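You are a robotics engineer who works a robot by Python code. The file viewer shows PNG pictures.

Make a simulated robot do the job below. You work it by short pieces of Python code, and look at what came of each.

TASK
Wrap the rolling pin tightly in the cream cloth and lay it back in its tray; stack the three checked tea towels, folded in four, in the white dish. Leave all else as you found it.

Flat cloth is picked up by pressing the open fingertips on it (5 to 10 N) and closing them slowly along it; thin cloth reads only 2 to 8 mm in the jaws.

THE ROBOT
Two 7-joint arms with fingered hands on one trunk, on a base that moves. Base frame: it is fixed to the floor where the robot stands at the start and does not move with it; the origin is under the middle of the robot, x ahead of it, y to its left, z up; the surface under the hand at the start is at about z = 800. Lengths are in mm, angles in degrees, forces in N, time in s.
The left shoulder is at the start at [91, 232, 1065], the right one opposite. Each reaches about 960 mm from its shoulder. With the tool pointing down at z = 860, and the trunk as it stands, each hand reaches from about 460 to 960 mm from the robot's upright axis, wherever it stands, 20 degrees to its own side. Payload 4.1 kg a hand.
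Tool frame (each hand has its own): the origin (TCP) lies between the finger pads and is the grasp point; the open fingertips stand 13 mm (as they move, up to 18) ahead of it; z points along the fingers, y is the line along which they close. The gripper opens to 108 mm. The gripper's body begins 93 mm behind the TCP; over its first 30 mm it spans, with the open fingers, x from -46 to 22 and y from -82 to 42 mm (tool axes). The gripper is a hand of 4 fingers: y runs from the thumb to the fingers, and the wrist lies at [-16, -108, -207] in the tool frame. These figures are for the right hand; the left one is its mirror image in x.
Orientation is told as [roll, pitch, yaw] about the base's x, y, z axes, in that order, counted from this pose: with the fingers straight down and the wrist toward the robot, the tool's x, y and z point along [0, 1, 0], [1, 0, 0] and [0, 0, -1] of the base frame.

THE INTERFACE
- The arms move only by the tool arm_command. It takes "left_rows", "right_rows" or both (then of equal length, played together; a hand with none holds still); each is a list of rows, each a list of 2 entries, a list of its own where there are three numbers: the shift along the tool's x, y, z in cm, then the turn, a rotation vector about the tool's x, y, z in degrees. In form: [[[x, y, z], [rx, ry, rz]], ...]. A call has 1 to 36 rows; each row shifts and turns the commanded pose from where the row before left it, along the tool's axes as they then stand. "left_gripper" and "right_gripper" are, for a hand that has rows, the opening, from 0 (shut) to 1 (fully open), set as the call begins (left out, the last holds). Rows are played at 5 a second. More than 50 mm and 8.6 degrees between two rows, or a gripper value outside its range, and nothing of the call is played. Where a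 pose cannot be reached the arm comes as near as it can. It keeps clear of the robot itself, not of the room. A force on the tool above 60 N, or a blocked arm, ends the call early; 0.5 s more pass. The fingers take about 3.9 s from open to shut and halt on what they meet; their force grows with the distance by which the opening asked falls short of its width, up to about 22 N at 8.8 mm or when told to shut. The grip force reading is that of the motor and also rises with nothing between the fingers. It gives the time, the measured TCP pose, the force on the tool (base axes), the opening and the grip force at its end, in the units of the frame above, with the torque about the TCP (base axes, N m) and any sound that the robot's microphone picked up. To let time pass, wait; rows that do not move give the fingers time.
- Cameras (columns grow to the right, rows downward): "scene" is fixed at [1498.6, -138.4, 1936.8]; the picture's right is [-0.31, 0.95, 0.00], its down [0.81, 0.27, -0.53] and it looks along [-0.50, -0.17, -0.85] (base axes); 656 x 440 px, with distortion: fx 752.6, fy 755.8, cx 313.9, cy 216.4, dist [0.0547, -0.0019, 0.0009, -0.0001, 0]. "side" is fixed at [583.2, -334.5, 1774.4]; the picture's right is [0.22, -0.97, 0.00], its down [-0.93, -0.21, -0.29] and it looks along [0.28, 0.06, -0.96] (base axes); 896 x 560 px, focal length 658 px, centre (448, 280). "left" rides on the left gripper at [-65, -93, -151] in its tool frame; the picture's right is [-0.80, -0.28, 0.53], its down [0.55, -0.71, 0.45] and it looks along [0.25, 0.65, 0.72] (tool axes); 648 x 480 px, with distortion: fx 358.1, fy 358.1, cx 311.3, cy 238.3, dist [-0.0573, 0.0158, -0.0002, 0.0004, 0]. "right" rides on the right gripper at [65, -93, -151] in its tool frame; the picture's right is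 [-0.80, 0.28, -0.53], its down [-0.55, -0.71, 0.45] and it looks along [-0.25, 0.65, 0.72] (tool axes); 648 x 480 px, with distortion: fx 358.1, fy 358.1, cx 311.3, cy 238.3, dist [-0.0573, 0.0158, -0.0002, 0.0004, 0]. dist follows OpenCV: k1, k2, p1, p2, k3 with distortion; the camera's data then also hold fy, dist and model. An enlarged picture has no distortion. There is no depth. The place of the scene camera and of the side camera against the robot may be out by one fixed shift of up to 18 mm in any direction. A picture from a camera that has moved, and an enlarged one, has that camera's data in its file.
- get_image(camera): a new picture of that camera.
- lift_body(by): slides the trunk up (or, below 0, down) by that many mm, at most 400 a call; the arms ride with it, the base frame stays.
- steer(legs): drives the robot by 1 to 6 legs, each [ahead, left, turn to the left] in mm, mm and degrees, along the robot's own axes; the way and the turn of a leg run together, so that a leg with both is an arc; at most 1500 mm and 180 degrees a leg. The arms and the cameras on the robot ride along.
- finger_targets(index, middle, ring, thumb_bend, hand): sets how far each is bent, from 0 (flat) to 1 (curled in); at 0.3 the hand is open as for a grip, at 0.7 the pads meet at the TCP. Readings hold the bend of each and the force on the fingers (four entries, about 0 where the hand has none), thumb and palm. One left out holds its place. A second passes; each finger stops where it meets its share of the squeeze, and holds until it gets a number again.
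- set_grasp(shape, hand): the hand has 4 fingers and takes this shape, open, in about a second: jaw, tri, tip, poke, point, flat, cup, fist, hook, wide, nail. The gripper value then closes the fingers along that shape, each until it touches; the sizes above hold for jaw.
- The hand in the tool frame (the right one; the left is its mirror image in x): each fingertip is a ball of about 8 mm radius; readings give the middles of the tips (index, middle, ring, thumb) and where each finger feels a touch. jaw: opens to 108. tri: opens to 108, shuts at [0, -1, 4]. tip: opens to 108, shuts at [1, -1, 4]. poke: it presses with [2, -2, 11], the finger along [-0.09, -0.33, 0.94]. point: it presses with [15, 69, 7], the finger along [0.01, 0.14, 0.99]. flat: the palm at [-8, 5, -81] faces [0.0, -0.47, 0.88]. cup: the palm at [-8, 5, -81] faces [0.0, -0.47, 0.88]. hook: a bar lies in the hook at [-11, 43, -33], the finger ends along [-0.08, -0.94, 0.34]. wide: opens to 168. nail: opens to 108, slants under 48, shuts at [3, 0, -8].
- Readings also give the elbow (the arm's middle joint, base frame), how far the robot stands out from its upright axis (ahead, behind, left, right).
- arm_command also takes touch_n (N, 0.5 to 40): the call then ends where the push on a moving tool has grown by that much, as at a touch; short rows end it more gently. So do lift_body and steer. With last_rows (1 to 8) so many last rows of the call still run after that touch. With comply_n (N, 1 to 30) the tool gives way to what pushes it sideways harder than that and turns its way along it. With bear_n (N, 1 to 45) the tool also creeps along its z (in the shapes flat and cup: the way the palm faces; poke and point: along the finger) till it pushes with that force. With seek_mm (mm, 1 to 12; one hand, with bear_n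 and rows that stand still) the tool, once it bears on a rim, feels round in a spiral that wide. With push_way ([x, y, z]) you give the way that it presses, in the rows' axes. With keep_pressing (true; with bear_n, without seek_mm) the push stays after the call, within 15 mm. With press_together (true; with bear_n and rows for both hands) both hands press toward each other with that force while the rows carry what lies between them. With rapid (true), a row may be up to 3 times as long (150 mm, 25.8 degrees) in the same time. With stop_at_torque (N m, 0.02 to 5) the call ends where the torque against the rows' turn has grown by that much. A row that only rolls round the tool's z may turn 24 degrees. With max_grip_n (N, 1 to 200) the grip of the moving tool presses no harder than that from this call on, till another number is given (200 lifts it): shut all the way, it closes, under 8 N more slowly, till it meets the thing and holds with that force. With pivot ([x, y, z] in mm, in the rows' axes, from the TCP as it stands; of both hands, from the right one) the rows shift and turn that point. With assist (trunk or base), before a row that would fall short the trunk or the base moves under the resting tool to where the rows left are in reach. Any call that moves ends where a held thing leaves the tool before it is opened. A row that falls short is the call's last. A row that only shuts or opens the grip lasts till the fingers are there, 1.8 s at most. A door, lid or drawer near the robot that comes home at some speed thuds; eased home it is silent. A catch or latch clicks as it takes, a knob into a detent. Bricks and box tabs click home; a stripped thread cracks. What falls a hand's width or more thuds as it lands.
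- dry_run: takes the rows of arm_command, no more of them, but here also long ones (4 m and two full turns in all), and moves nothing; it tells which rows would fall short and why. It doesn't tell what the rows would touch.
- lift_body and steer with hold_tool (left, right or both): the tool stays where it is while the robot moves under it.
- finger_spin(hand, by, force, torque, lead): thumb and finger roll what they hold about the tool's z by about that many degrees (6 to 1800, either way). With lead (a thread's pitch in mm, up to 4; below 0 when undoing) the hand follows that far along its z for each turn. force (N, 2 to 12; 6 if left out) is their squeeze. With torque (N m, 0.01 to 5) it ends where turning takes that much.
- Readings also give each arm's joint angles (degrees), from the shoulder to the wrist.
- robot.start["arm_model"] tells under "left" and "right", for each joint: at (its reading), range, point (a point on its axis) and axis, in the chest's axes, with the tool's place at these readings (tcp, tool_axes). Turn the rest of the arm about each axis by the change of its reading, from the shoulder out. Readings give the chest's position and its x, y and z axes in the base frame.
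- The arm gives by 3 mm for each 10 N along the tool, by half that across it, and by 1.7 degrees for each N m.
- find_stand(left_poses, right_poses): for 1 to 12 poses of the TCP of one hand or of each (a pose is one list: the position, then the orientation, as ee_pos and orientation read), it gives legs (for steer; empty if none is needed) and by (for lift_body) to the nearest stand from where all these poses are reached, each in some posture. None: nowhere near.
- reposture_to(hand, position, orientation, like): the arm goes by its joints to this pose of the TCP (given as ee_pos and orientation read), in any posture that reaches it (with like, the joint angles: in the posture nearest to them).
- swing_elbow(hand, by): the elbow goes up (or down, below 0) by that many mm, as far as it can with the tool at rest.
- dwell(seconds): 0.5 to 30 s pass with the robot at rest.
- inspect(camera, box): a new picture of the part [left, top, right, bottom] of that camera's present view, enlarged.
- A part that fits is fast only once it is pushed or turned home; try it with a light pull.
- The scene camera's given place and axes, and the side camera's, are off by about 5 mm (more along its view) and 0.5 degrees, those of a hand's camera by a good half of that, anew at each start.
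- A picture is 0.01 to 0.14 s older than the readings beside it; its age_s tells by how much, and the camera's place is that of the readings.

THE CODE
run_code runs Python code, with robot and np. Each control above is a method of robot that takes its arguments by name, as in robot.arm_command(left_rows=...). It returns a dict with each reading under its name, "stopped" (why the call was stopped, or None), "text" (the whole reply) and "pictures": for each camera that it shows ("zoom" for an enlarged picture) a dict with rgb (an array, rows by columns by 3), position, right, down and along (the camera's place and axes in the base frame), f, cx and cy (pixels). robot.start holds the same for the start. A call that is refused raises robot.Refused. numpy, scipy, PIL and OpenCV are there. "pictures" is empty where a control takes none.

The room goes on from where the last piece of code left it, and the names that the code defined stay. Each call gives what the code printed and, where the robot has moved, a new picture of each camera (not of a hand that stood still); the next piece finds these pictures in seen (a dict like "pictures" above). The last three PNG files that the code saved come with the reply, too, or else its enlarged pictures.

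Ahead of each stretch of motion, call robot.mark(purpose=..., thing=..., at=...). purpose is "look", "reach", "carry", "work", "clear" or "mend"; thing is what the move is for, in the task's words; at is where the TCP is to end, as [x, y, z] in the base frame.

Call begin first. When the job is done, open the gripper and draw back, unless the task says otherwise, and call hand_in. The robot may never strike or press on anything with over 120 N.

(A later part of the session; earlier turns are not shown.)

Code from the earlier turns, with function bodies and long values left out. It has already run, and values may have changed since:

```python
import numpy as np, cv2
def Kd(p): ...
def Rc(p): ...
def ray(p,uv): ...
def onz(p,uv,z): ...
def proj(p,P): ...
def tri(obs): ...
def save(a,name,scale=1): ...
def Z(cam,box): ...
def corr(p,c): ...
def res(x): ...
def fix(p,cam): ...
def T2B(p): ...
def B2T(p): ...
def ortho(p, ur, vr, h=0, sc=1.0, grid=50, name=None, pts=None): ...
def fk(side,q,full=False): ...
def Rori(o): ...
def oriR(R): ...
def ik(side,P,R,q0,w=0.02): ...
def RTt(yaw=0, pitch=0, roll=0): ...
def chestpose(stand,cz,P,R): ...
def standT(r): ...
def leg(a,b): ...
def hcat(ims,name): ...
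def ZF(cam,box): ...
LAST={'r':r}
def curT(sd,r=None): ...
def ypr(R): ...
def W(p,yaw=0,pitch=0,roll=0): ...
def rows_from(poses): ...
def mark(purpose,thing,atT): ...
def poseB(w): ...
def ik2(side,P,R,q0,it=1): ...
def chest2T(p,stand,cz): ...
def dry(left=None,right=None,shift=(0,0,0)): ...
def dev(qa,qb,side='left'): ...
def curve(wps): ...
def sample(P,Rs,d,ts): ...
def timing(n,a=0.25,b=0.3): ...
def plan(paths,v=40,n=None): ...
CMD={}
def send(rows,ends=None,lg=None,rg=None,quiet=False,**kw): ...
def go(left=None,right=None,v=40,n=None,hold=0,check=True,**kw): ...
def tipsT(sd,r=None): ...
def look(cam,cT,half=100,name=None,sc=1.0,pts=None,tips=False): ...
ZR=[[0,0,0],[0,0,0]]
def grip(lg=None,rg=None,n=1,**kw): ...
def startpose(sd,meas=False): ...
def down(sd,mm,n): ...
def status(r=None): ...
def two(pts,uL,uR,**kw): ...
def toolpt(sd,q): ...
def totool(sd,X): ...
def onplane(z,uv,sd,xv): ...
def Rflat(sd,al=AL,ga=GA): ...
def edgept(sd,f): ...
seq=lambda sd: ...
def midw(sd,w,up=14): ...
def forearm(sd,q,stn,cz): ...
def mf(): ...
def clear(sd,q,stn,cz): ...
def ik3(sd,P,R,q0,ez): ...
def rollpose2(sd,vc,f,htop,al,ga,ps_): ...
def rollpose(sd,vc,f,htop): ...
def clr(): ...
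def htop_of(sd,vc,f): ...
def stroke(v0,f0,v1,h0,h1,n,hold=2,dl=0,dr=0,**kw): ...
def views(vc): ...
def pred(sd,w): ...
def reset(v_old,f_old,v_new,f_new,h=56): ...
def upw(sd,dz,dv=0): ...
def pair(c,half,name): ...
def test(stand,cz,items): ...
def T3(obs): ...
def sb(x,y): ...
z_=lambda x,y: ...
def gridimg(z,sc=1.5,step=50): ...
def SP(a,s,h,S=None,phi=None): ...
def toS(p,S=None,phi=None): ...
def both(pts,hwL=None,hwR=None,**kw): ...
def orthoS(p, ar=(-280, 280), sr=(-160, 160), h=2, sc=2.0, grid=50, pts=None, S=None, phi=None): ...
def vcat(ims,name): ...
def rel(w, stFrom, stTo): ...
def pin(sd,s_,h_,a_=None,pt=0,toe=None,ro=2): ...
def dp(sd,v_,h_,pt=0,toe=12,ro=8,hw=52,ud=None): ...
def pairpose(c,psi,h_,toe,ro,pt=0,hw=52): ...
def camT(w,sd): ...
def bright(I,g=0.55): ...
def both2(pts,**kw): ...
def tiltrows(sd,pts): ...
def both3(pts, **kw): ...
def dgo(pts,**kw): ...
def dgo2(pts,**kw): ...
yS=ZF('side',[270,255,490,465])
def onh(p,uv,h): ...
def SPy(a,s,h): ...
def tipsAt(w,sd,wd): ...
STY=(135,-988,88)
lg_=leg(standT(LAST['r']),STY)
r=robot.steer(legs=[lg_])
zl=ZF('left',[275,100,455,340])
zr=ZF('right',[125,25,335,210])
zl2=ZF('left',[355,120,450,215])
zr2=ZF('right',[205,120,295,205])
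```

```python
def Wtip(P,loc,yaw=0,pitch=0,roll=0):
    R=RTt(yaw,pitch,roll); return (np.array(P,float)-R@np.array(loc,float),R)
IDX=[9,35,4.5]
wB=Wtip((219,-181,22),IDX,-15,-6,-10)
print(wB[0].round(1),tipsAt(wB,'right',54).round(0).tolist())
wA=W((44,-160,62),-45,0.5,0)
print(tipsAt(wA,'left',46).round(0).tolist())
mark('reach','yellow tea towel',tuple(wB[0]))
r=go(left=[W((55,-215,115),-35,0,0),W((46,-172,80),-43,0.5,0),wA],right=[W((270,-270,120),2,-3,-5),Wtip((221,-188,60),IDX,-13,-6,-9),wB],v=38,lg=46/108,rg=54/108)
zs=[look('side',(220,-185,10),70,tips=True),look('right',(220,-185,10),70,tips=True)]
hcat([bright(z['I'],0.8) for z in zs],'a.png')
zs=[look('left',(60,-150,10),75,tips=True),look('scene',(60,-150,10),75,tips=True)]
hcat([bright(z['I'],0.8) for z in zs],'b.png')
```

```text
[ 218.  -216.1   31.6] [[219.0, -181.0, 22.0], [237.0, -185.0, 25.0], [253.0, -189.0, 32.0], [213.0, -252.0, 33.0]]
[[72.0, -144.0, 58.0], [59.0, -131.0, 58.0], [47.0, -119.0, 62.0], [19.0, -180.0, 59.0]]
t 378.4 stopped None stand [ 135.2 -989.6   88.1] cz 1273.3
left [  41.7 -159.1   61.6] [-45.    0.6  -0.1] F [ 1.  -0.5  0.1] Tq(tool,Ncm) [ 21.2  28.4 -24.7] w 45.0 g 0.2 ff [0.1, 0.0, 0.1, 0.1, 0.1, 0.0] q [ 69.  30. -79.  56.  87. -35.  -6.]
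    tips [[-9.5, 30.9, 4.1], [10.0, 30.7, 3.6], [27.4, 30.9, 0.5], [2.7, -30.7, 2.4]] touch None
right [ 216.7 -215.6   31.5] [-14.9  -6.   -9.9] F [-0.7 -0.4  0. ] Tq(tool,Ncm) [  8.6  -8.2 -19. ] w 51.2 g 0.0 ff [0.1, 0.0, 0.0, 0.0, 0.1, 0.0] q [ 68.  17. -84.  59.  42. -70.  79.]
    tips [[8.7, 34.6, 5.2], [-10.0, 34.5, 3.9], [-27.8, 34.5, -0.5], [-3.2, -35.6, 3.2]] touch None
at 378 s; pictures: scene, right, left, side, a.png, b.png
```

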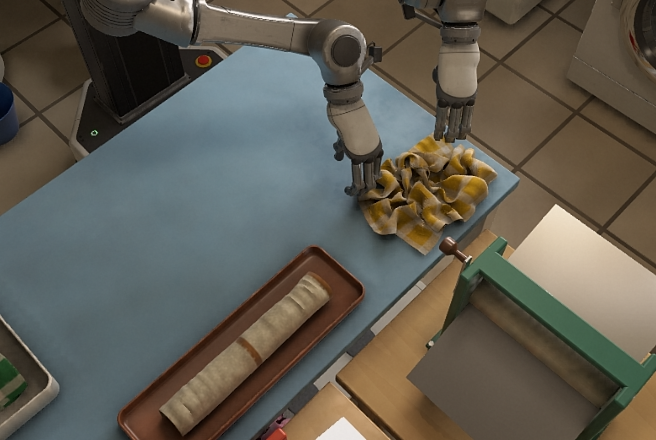

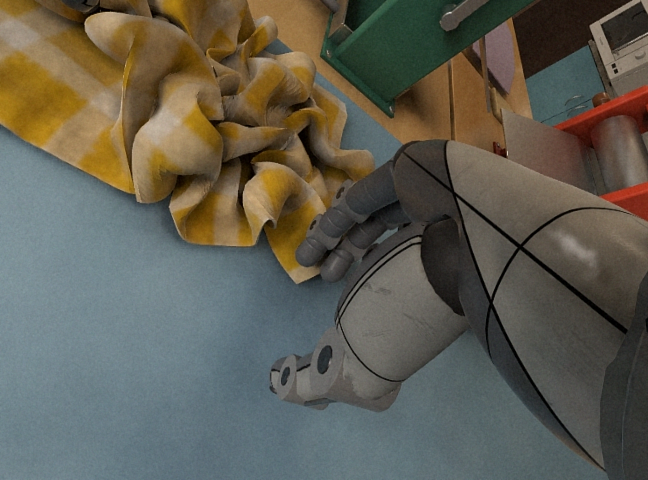

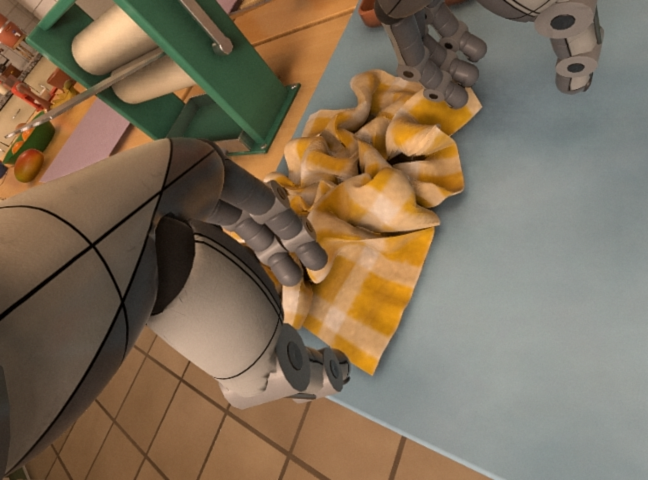

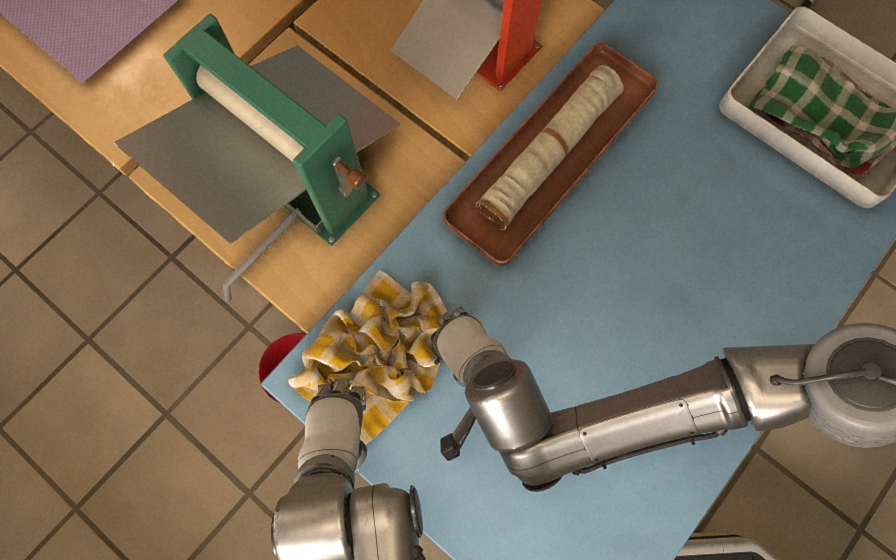

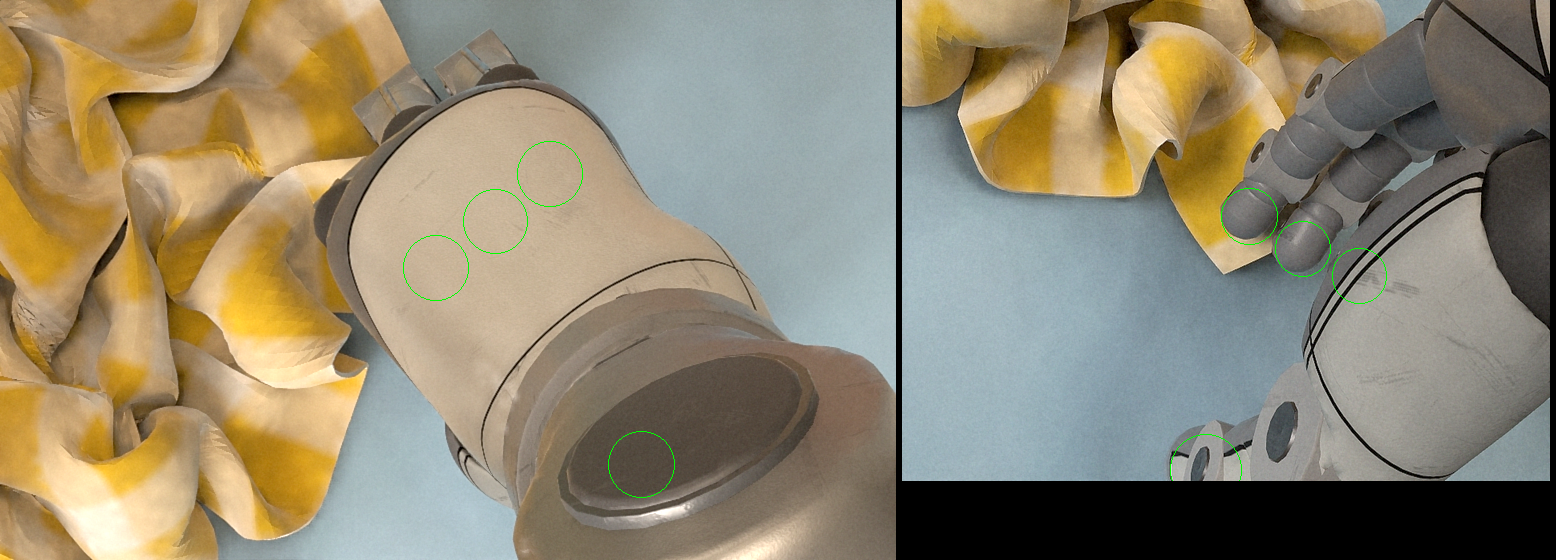

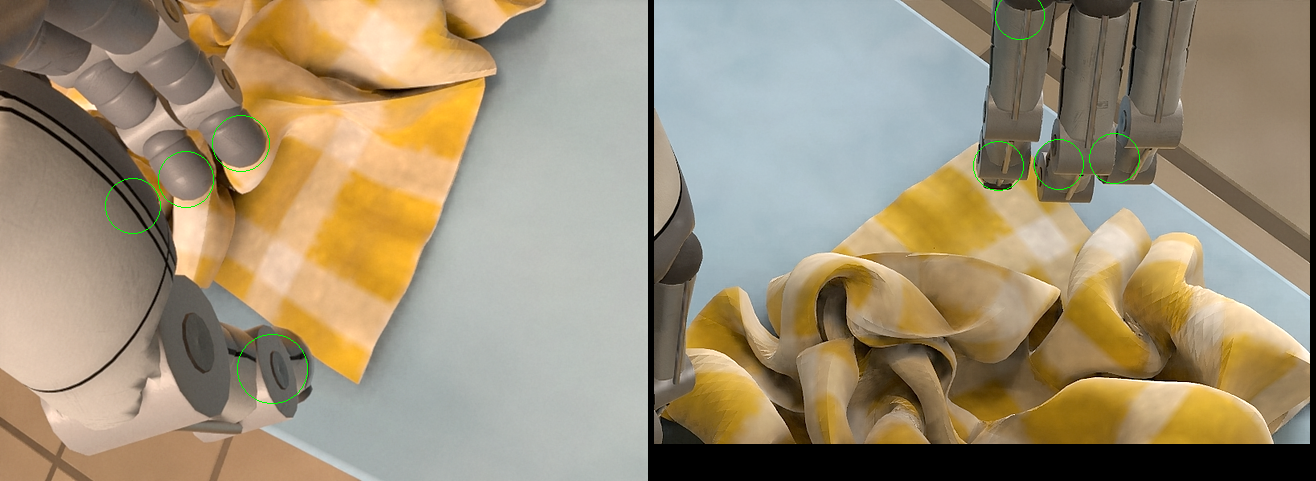

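```python
mark('work','yellow tea towel',(226,-275,19))
r=go(right=[Wtip((219.5,-182,10.5),IDX,-15,-6,-10)],n=2,quiet=True)
r=send({'right':[ZR]*2},bear_n=6)
print(tipsT('right').round(1))
zs=[look('left',(220,-185,10),60),look('right',(220,-185,10),60)]
hcat([bright(z['I'],0.8) for z in zs],'a.png')
```

```text
t 380.1 stopped None stand [ 135.2 -989.6   88.1] cz 1273.3
left [  42.  -159.4   62.3] [-45.    0.6  -0.1] F [ 1.  -0.2 -0.3] Tq(tool,Ncm) [ 19.   22.3 -18.8] w 45.0 g 0.0 ff [0.1, 0.0, 0.0, 0.0, 0.0, 0.0] q [ 69.  30. -79.  56.  87. -35.  -6.]
    tips [[-9.5, 30.9, 4.1], [10.0, 30.7, 3.6], [27.4, 30.9, 0.5], [2.7, -30.7, 2.4]] touch None
right [ 219.1 -217.5   17.4] [-14.8  -5.8 -10.2] F [-0.7  0.8  4. ] Tq(tool,Ncm) [-17.8  -1.3  -6.9] w 51.5 g 0.0 ff [1.3, 0.1, 0.0, 0.0, 0.0, 0.1] q [ 67.  16. -84.  57.  42. -69.  79.]
    tips [[7.8, 34.8, 3.6], [-10.0, 34.5, 3.9], [-27.8, 34.5, -0.5], [-3.2, -35.6, 3.2]] touch [[13.3, 37.6, 12.9], None, None, None]
[[ 221.  -182.8    9. ]
 [ 238.  -187.3   11.9]
 [ 254.4 -190.8   19.3]
 [ 213.6 -253.    18.4]]
at 380 s; pictures: scene, right, side, a.png
```

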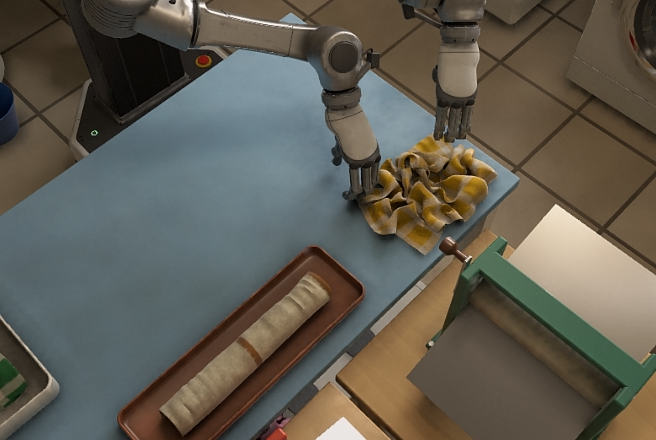

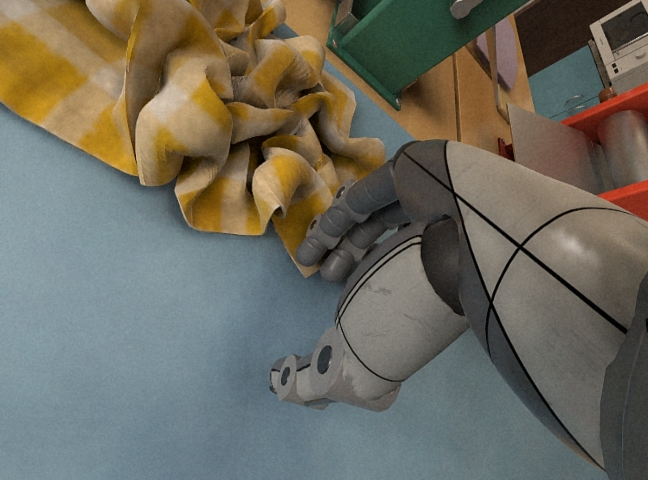

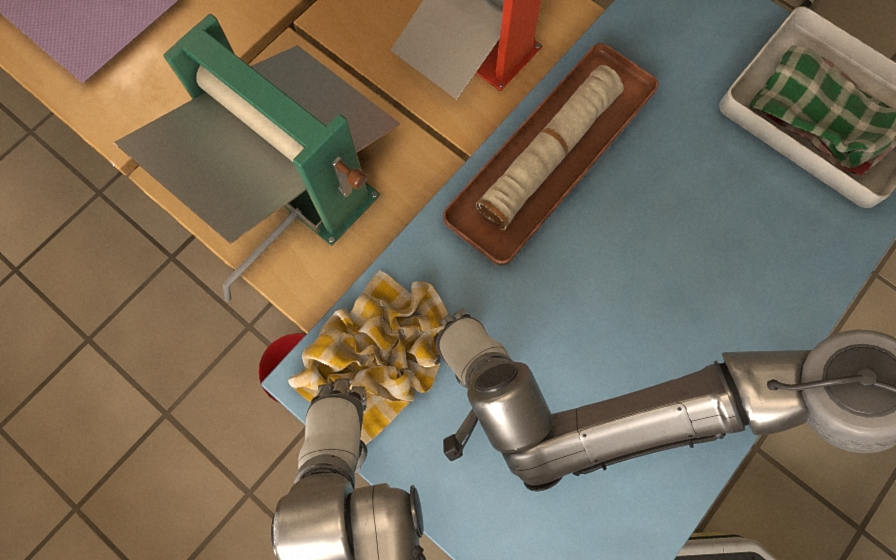

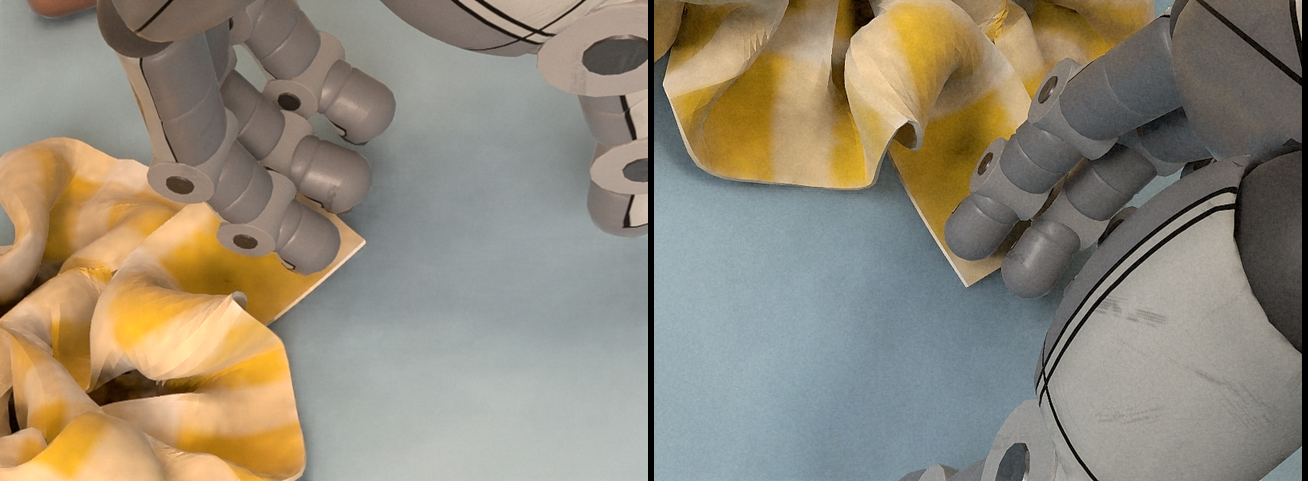

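```python
p,R=curT('right')
r=go(right=[(p+np.array([5,-32,0]),R),(p+np.array([16,-66,0]),R)],v=14,bear_n=5.5)
print(tipsT('right').round(1))
zs=[look('left',(225,-210,10),90),look('right',(225,-210,10),90)]
hcat([bright(z['I'],0.8) for z in zs],'a.png')
```

```text
t 381.9 stopped None stand [ 135.2 -989.6   88.1] cz 1273.3
left [  42.2 -159.3   62.4] [-45.    0.6  -0.1] F [ 1.1 -0.1 -0.2] Tq(tool,Ncm) [ 21.5  24.2 -18.8] w 45.0 g 0.1 ff [0.1, 0.1, 0.0, 0.1, 0.0, 0.0] q [ 69.  30. -79.  56.  87. -35.  -6.]
    tips [[-9.5, 30.9, 4.1], [10.0, 30.7, 3.6], [27.4, 30.9, 0.5], [2.7, -30.7, 2.4]] touch None
right [ 235.1 -284.1   17.2] [-14.9  -5.9 -10.2] F [-2.2  1.7  3.4] Tq(tool,Ncm) [ 30.6 -12.1  13.1] w 53.5 g 0.0 ff [2.4, 0.0, 0.1, 0.0, 0.1, 0.0] q [ 62.  25. -83.  79.  35. -78.  87.]
    tips [[8.7, 33.7, 4.6], [-10.0, 34.5, 3.9], [-27.8, 34.5, -0.5], [-3.2, -35.6, 3.2]] touch [[12.9, 36.0, 13.1], None, None, None]
[[ 236.1 -250.3    7.7]
 [ 254.  -253.8   11.6]
 [ 270.4 -257.4   19. ]
 [ 229.5 -319.5   18.3]]
at 382 s; pictures: scene, right, side, a.png
```

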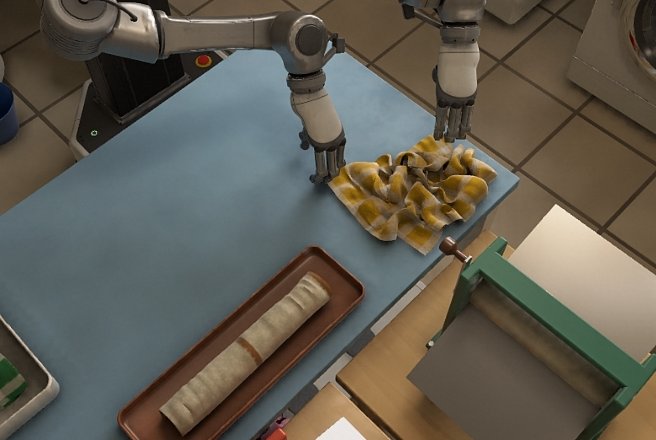

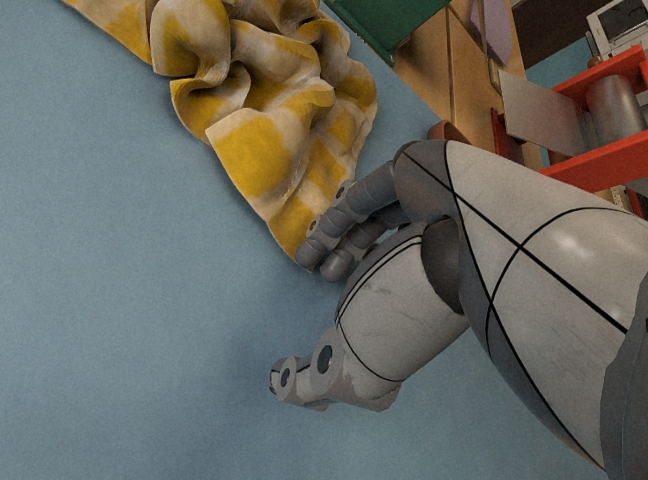

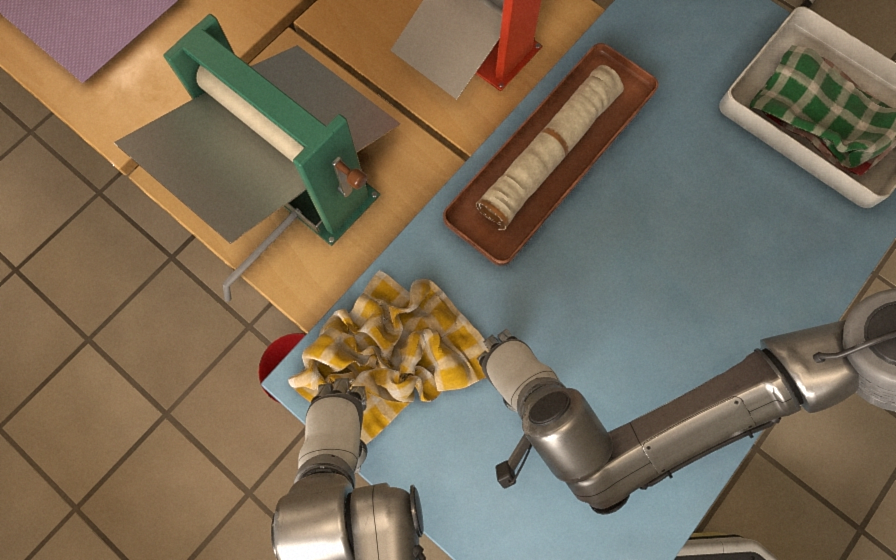

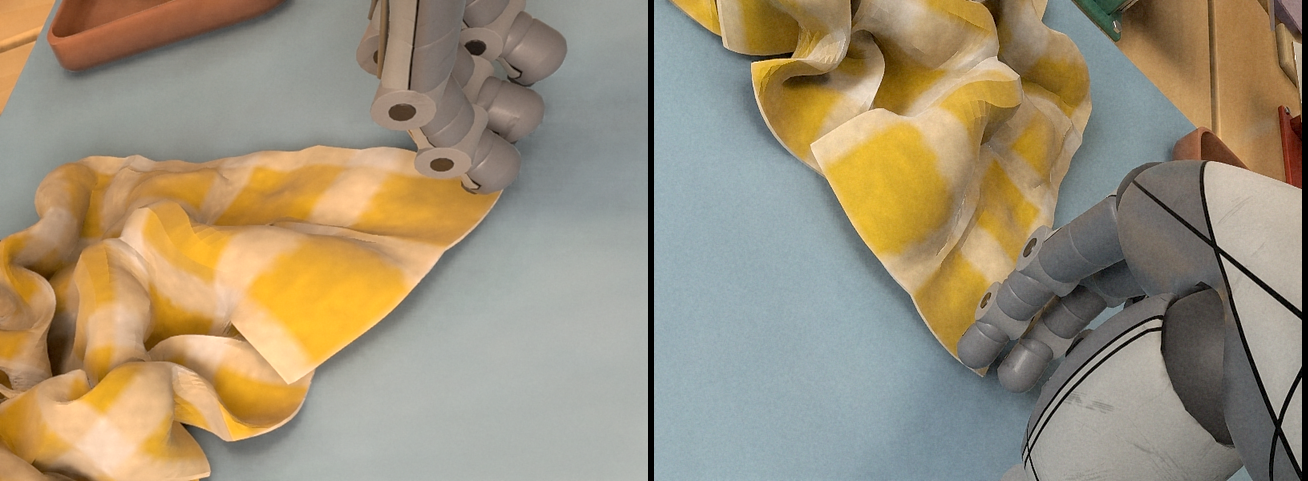

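```python
zl=ZF('left',[280,20,648,400]); zr=ZF('right',[130,0,400,300]); yC=ZF('scene',[300,110,510,265])
hcat([ortho(z,(0,290),(-280,-90),h=2,sc=2.6,grid=20) for z in(zl,zr,yC)],'a.png')
```

```text
at 382 s; pictures: a.png
```

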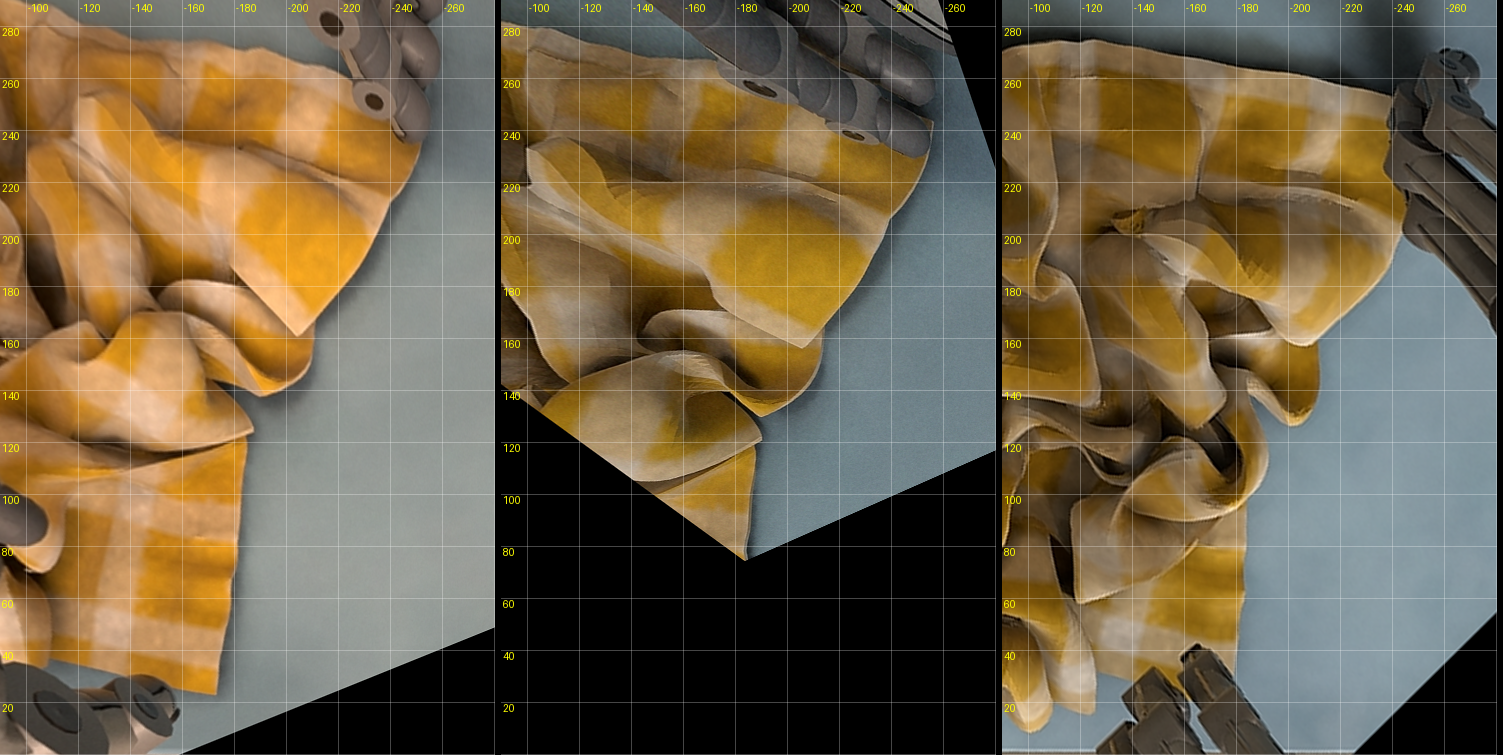

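```python
mark('reach','yellow tea towel',(235,-210,13))
L=[W((39,-163,48),-48,0.5,0),W((38,-164,26),-50,0.5,0),W((45,-157,18.5),-50,0.5,0),W((54,-149.5,17),-50,0.5,0)]
Rr=[W((235,-278,33),-12,-4,-7),W((235,-240,38),-6,-1,-2),W((235,-213,30),-2,0.5,1),W((235,-210,19),-2,0.5,1)]
print(tipsAt(L[-1],'left',46).round(0).tolist(),tipsAt(Rr[-1],'right',52).round(0).tolist())
r=go(left=L,right=Rr,v=18)
zs=[look('left',(58,-146,5),65,tips=True),look('right',(235,-210,5),65,tips=True)]
hcat([bright(z['I'],0.8) for z in zs],'a.png')
zs=[look('right',(58,-146,5),70),look('left',(235,-210,5),70)]
hcat([bright(z['I'],0.8) for z in zs],'b.png')
```

```text
[[84.0, -136.0, 13.0], [72.0, -122.0, 13.0], [60.0, -109.0, 17.0], [27.0, -167.0, 14.0]] [[227.0, -176.0, 15.0], [246.0, -176.0, 15.0], [264.0, -177.0, 19.0], [238.0, -245.0, 16.0]]
t 386.3 stopped None stand [ 135.1 -989.6   88.1] cz 1273.5
left [  54.8 -148.5   16. ] [-49.8   0.6   0.1] F [ 0.6  0.4 -0.8] Tq(tool,Ncm) [ 14.9   2.7 -17.9] w 45.2 g 0.1 ff [0.0, 0.0, 0.0, 0.1, 0.1, 0.0] q [ 67.  14. -56.  25.  88. -44. -39.]
    tips [[-9.5, 30.9, 4.1], [10.0, 30.7, 3.6], [27.4, 30.9, 0.5], [2.7, -30.7, 2.4]] touch None
right [ 234.7 -210.4   17.7] [-2.2  0.4  1. ] F [ 0.7  0.1 -0.2] Tq(tool,Ncm) [ 10.7  12.7 -21.7] w 53.5 g 0.0 ff [0.0, 0.0, 0.0, 0.0, 0.1, 0.0] q [ 61.  27. -82.  70.  32. -52.  79.]
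    tips [[8.7, 33.7, 4.6], [-10.0, 34.5, 3.9], [-27.8, 34.5, -0.5], [-3.2, -35.6, 3.2]] touch None
at 386 s; pictures: scene, right, left, side, a.png, b.png
```

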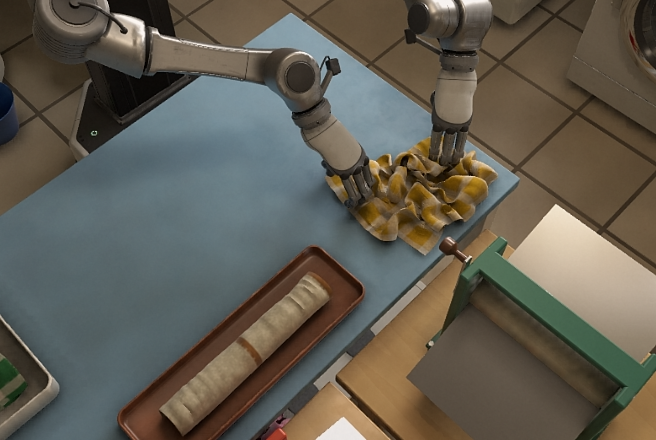

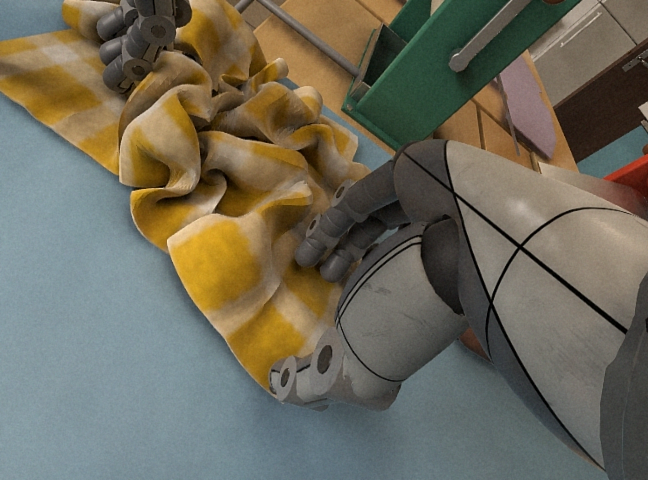

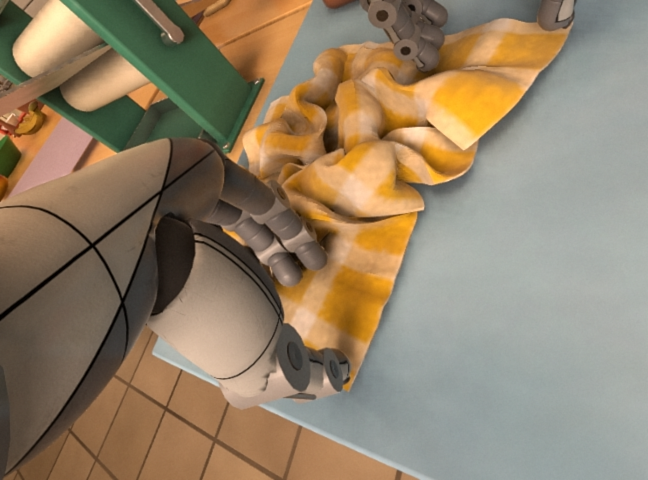

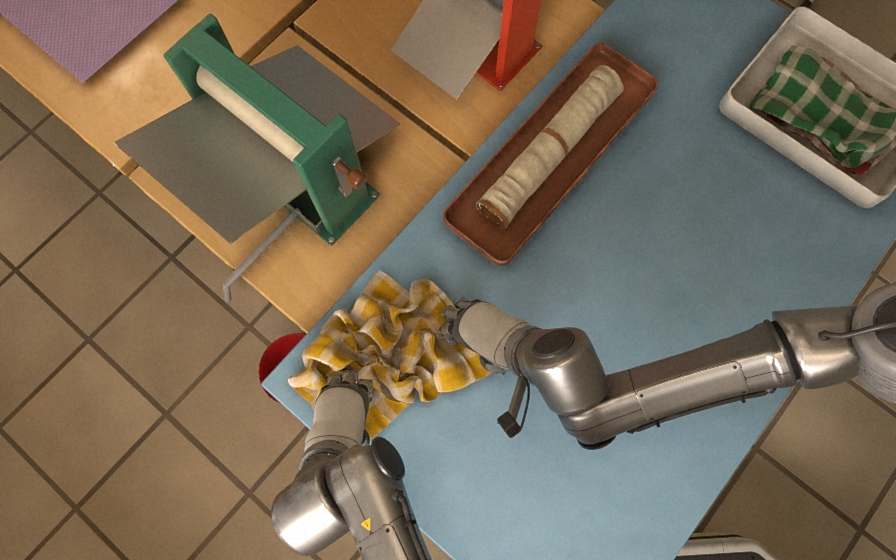

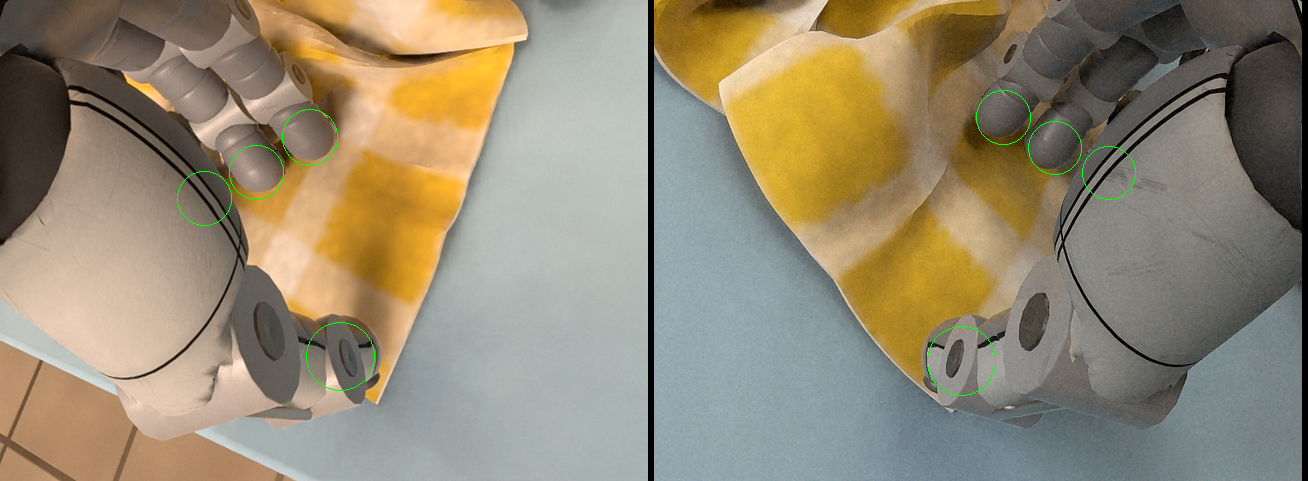

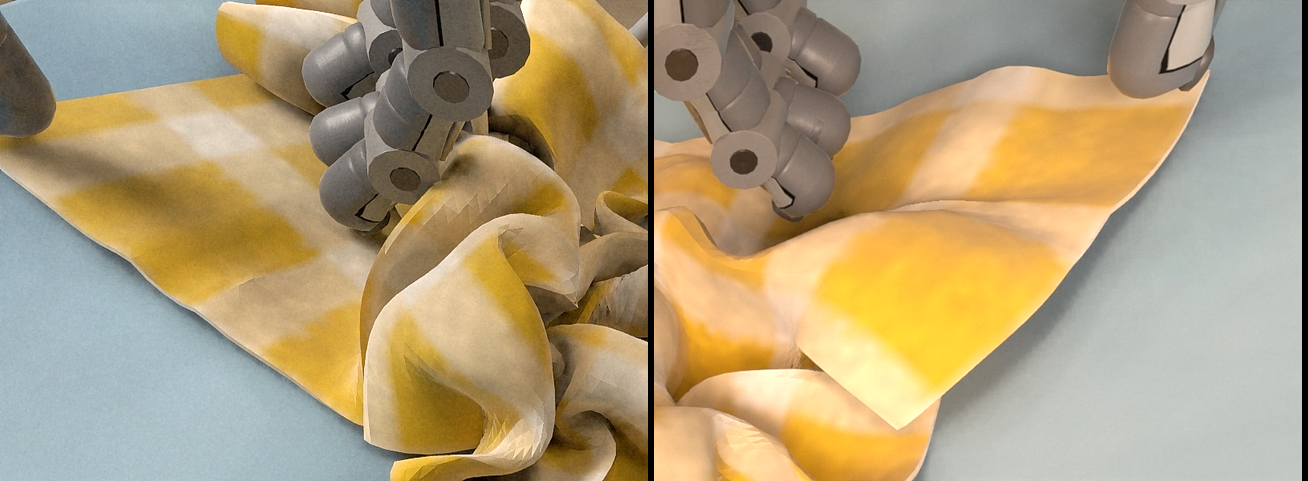

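```python
r=send({'left':[ZR]*4,'right':[ZR]*4},bear_n=9)
r=send({'left':tiltrows('left',[0.8,1.1,1.4,1.7,2.0,2.2,2.3]),'right':tiltrows('right',[0.6,0.9,1.2,1.5,1.8,2.0,2.2])},lg=0.15,rg=0.15,bear_n=9.5)
zs=[look('left',(55,-149,5),55),look('right',(235,-210,5),55)]
hcat([bright(z['I'],0.8) for z in zs],'a.png')
zs=[look('right',(55,-149,5),60),look('left',(235,-210,5),60)]
hcat([bright(z['I'],0.8) for z in zs],'b.png')
```

```text
t 386.9 stopped None stand [ 135.2 -989.6   88.1] cz 1273.5
left [  54.6 -150.3   13.9] [-49.8   0.6   0.1] F [ 0.4  0.6 -0.3] Tq(tool,Ncm) [17.8  7.4 -2.9] w 45.2 g 0.1 ff [0.0, 0.0, 0.0, 0.0, 0.1, 0.1] q [ 66.  15. -56.  28.  87. -43. -37.]
    tips [[-9.5, 30.9, 4.1], [10.0, 30.7, 3.6], [27.4, 30.9, 0.5], [2.7, -30.7, 2.4]] touch None
right [ 234.7 -210.4   13.8] [-2.2  0.3  1. ] F [-0.1  0.8  0.6] Tq(tool,Ncm) [13.5  9.8 -9.7] w 53.5 g 0.0 ff [0.0, 0.1, 0.0, 0.0, 0.0, 0.0] q [ 61.  26. -82.  69.  32. -52.  78.]
    tips [[8.7, 33.7, 4.6], [-10.0, 34.5, 3.9], [-27.8, 34.5, -0.5], [-3.2, -35.6, 3.2]] touch None
t 388.4 stopped stopped in row 6 (right hand): the held thing left the tool; the commanded pose is now the measured one stand [ 135.2 -989.6   88.1] cz 1273.4
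left [  53.8 -148.9   10.9] [-49.9   1.4   0.1] F [ 0.5  0.3 -0.6] Tq(tool,Ncm) [ 8.7 15.6 -8.6] w 14.5 g 13.6 ff [0.0, 0.0, 0.1, 0.0, 0.1, 0.1] q [ 67.  13. -55.  24.  89. -43. -42.]
    tips [[-7.7, 7.0, 1.4], [10.3, 9.9, 2.0], [26.8, 10.1, -0.2], [-1.9, -3.0, -1.2]] touch None
right [ 235.1 -210.3   10.9] [-2.2  1.7  1.1] F [0.1 1.7 0.6] Tq(tool,Ncm) [ 30.    0.4 -23.4] w 12.5 g 19.9 ff [0.0, 0.1, 0.0, 0.0, 0.0, 0.1] q [ 60.  26. -82.  69.  29. -52.  80.]
    tips [[8.5, 8.4, 1.8], [-10.2, 12.1, 2.9], [-27.3, 12.8, 0.8], [2.7, -5.6, -0.3]] touch None
at 389 s; pictures: scene, right, left, side, a.png, b.png
```

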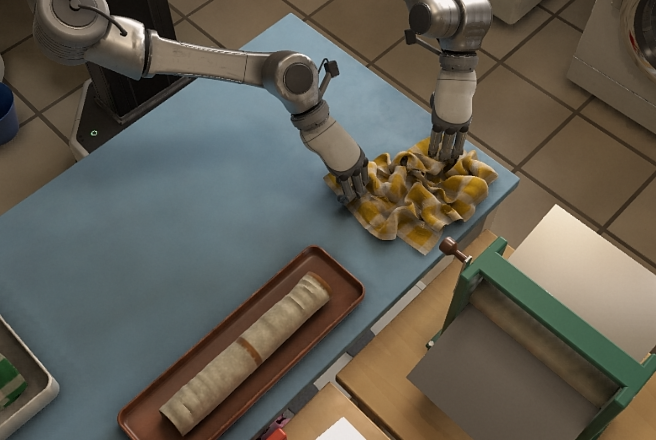

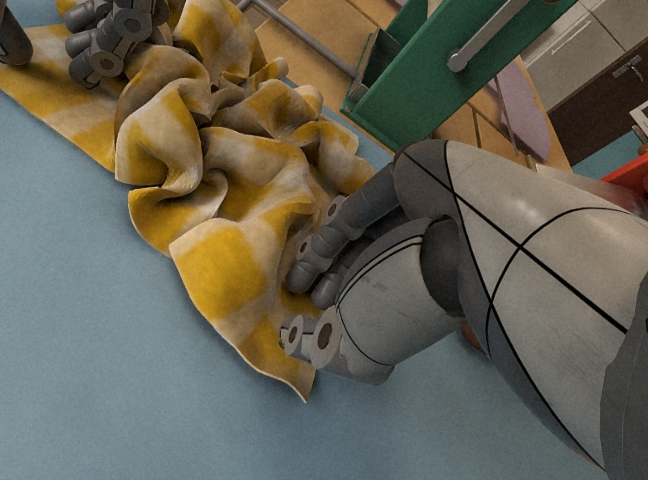

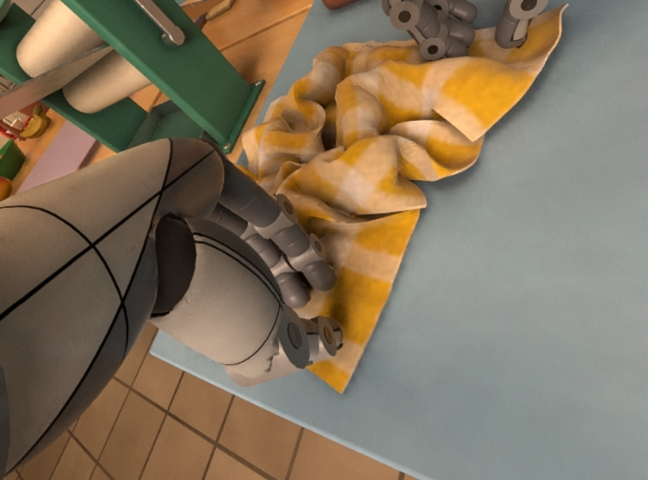

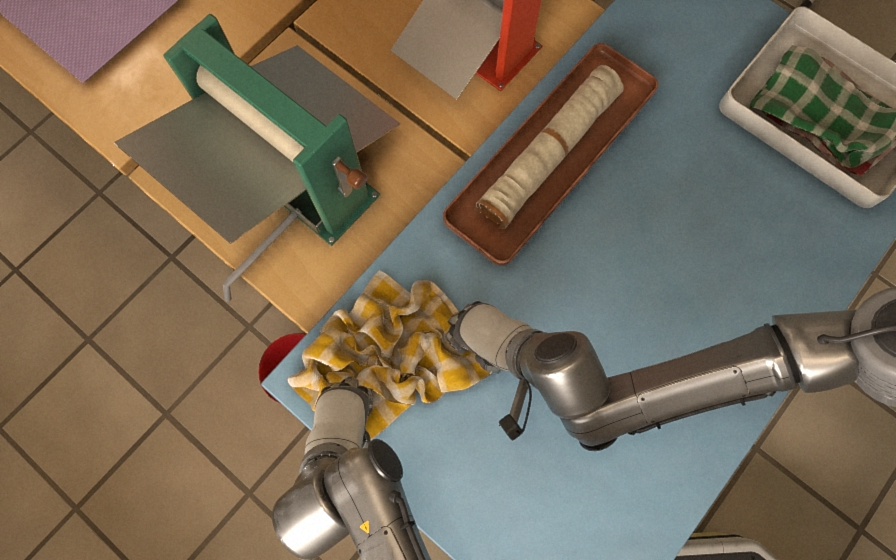

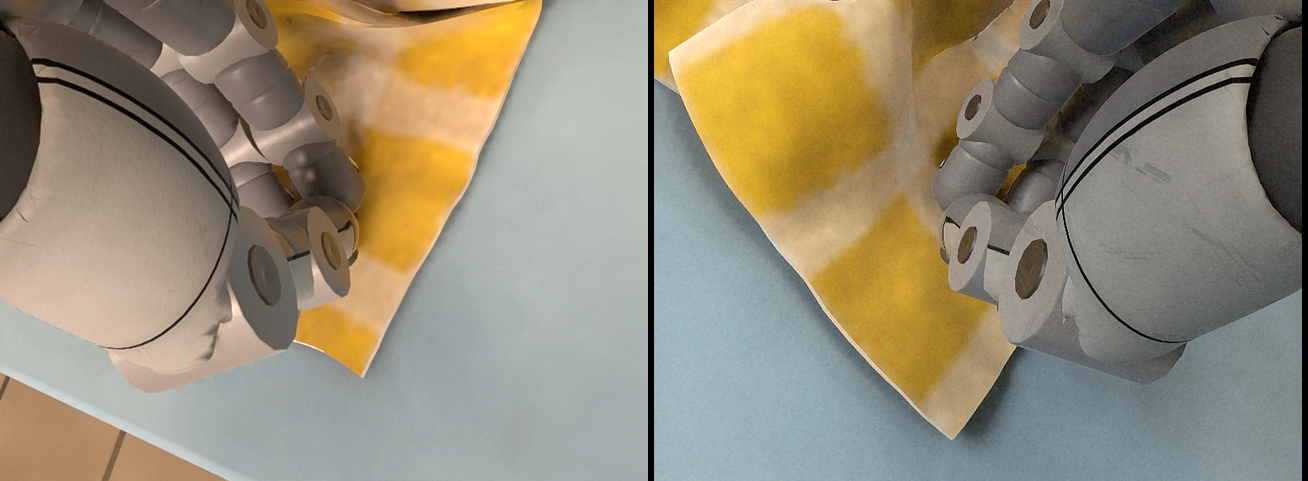

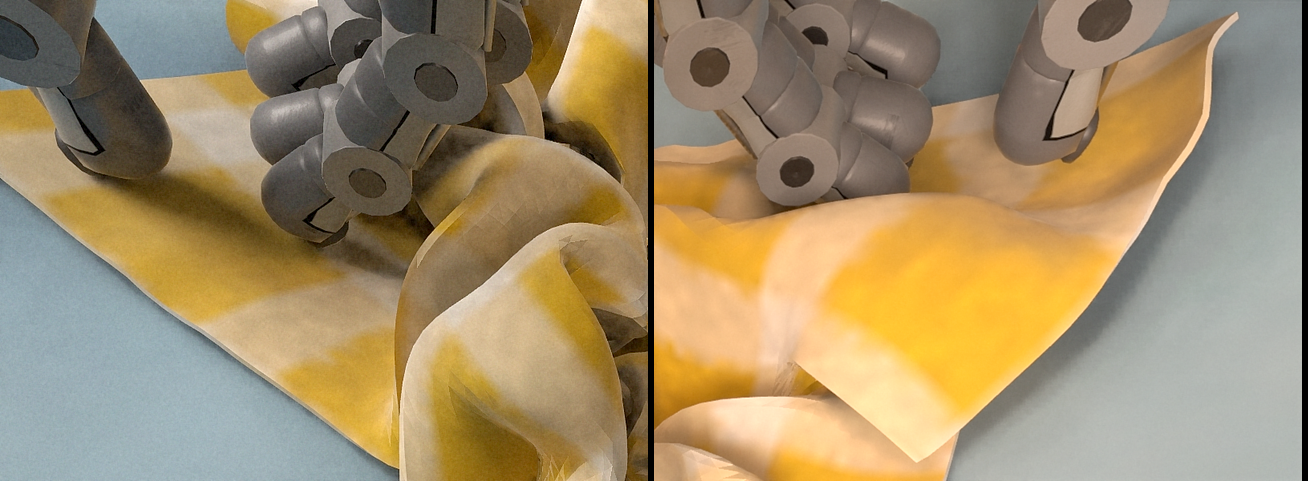

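```python
zl=ZF('left',[230,0,648,420]); zr=ZF('right',[0,0,420,420])
hcat([ortho(z,(0,290),(-290,-100),h=2,sc=2.6,grid=20) for z in(zl,zr)],'a.png')
print(LAST['r']['text'])
```

```text
t: 388.4
left_ee_pos: [636.2, -193.2, 811.9]
left_orientation: [0.1, -1.4, 13.4]
left_ft_force: [0.6, 0.0, -0.6]
left_ft_torque: [0.13, 0.12, 0.09]
left_width: 14.5
left_grasp_force: 13.6
left_shape: jaw
left_bend: [0.71, 0.7, 0.69, 0.78]
left_finger forces: [0.0, 0.0, 0.1, 0.0, 0.1, 0.1]
left_fingertips: [[-7.7, 7.0, 1.4], [10.3, 9.9, 2.0], [26.8, 10.1, -0.2], [-1.9, -3.0, -1.2]]
left_joint angles: [66.7, 13.2, -54.7, 23.5, 89.3, -43.1, -41.7]
left_elbow: [346.0, -479.0, 1143.0]
right_ee_pos: [770.6, -329.5, 811.9]
right_orientation: [1.1, -1.7, 61.1]
right_ft_force: [0.9, 1.5, 0.6]
right_ft_torque: [-0.26, 0.14, 0.24]
right_width: 12.5
right_grasp_force: 19.9
right_shape: jaw
right_bend: [0.71, 0.68, 0.67, 0.65]
right_finger forces: [0.0, 0.1, 0.0, 0.0, 0.0, 0.1]
right_fingertips: [[8.5, 8.4, 1.8], [-10.2, 12.1, 2.9], [-27.3, 12.8, 0.8], [2.7, -5.6, -0.3]]
right_joint angles: [60.1, 26.5, -81.8, 69.0, 28.8, -51.6, 80.0]
right_elbow: [813.0, -761.0, 1115.0]
left joints allow a turn about the tool's z of: [0.0, 0.0]
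right joints allow a turn about the tool's z of: [60.0, -40.0]
trunk travel left (down, up): [-780.0, 160.0]
robot x, y, heading: [331.1, -980.8, 61.4]
stands out: [900.0, 290.0, 310.0, 400.0]
chest position: [332.8, -972.5, 1273.4]
chest axes: [[0.4787, 0.8779, -0.0055], [-0.8779, 0.4788, 0.0001], [0.0027, 0.0047, 1.0]]
stopped in row 6 (right hand): the held thing left the tool; the commanded pose is now the measured one
at 390 s; pictures: a.png
```

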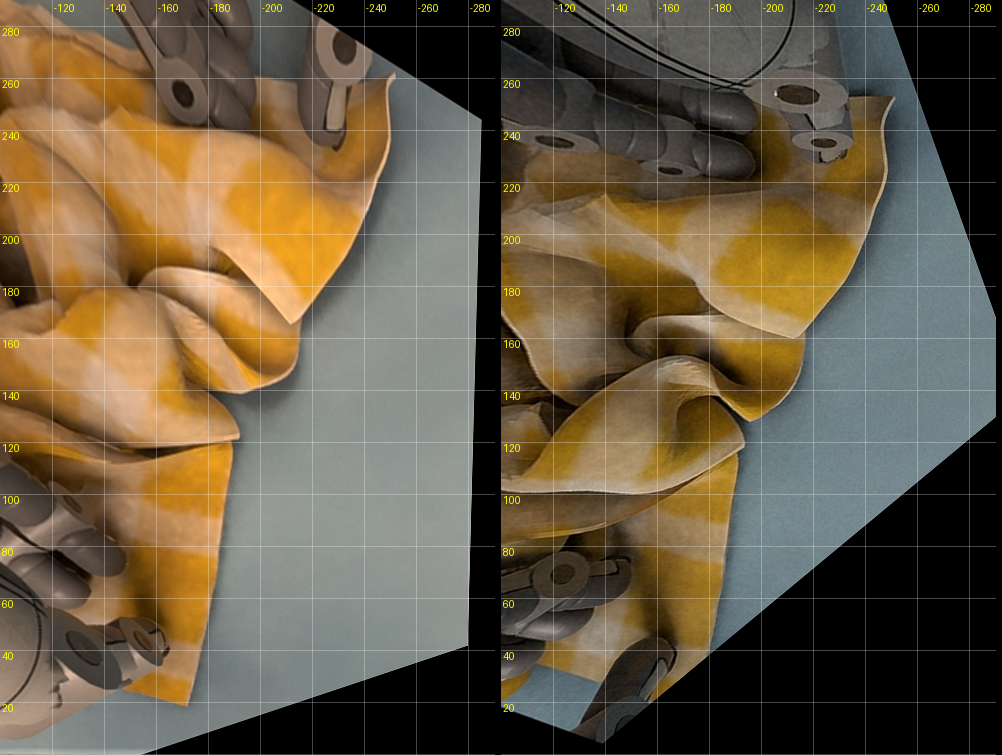

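```python
r=robot.dwell(seconds=0.5); LAST['r']=r; status()
zs=[look('right',(55,-149,5),60,tips=True),look('left',(235,-210,5),60,tips=True)]
hcat([bright(z['I'],0.8) for z in zs],'b.png')
```

```text
t 390.3 stopped None stand [ 135.2 -989.6   88.1] cz 1273.5
left [  54.2 -148.9   13.5] [-49.9   1.4   0.1] F [1.1 1.4 2.6] Tq(tool,Ncm) [20.3 10.1 -5.7] w 16.0 g 0.0 ff [0.1, 0.0, 0.1, 0.0, 0.0, 0.0] q [ 67.  13. -55.  24.  89. -43. -42.]
    tips [[-8.6, 16.1, 4.1], [10.1, 15.5, 4.4], [26.7, 16.3, 0.0], [-0.3, -17.4, 2.4]] touch None
right [ 234.9 -209.6   13.3] [-2.3  1.7  1.2] F [1.  1.7 5.9] Tq(tool,Ncm) [28.  15.5 -4. ] w 15.8 g 0.0 ff [0.1, 0.1, 0.1, 0.1, 0.0, 0.1] q [ 60.  26. -82.  69.  29. -52.  80.]
    tips [[7.9, 16.0, 3.6], [-10.0, 17.0, 5.4], [-27.2, 16.6, 1.0], [-0.4, -16.9, 3.7]] touch None
at 390 s; pictures: scene, side, b.png
```

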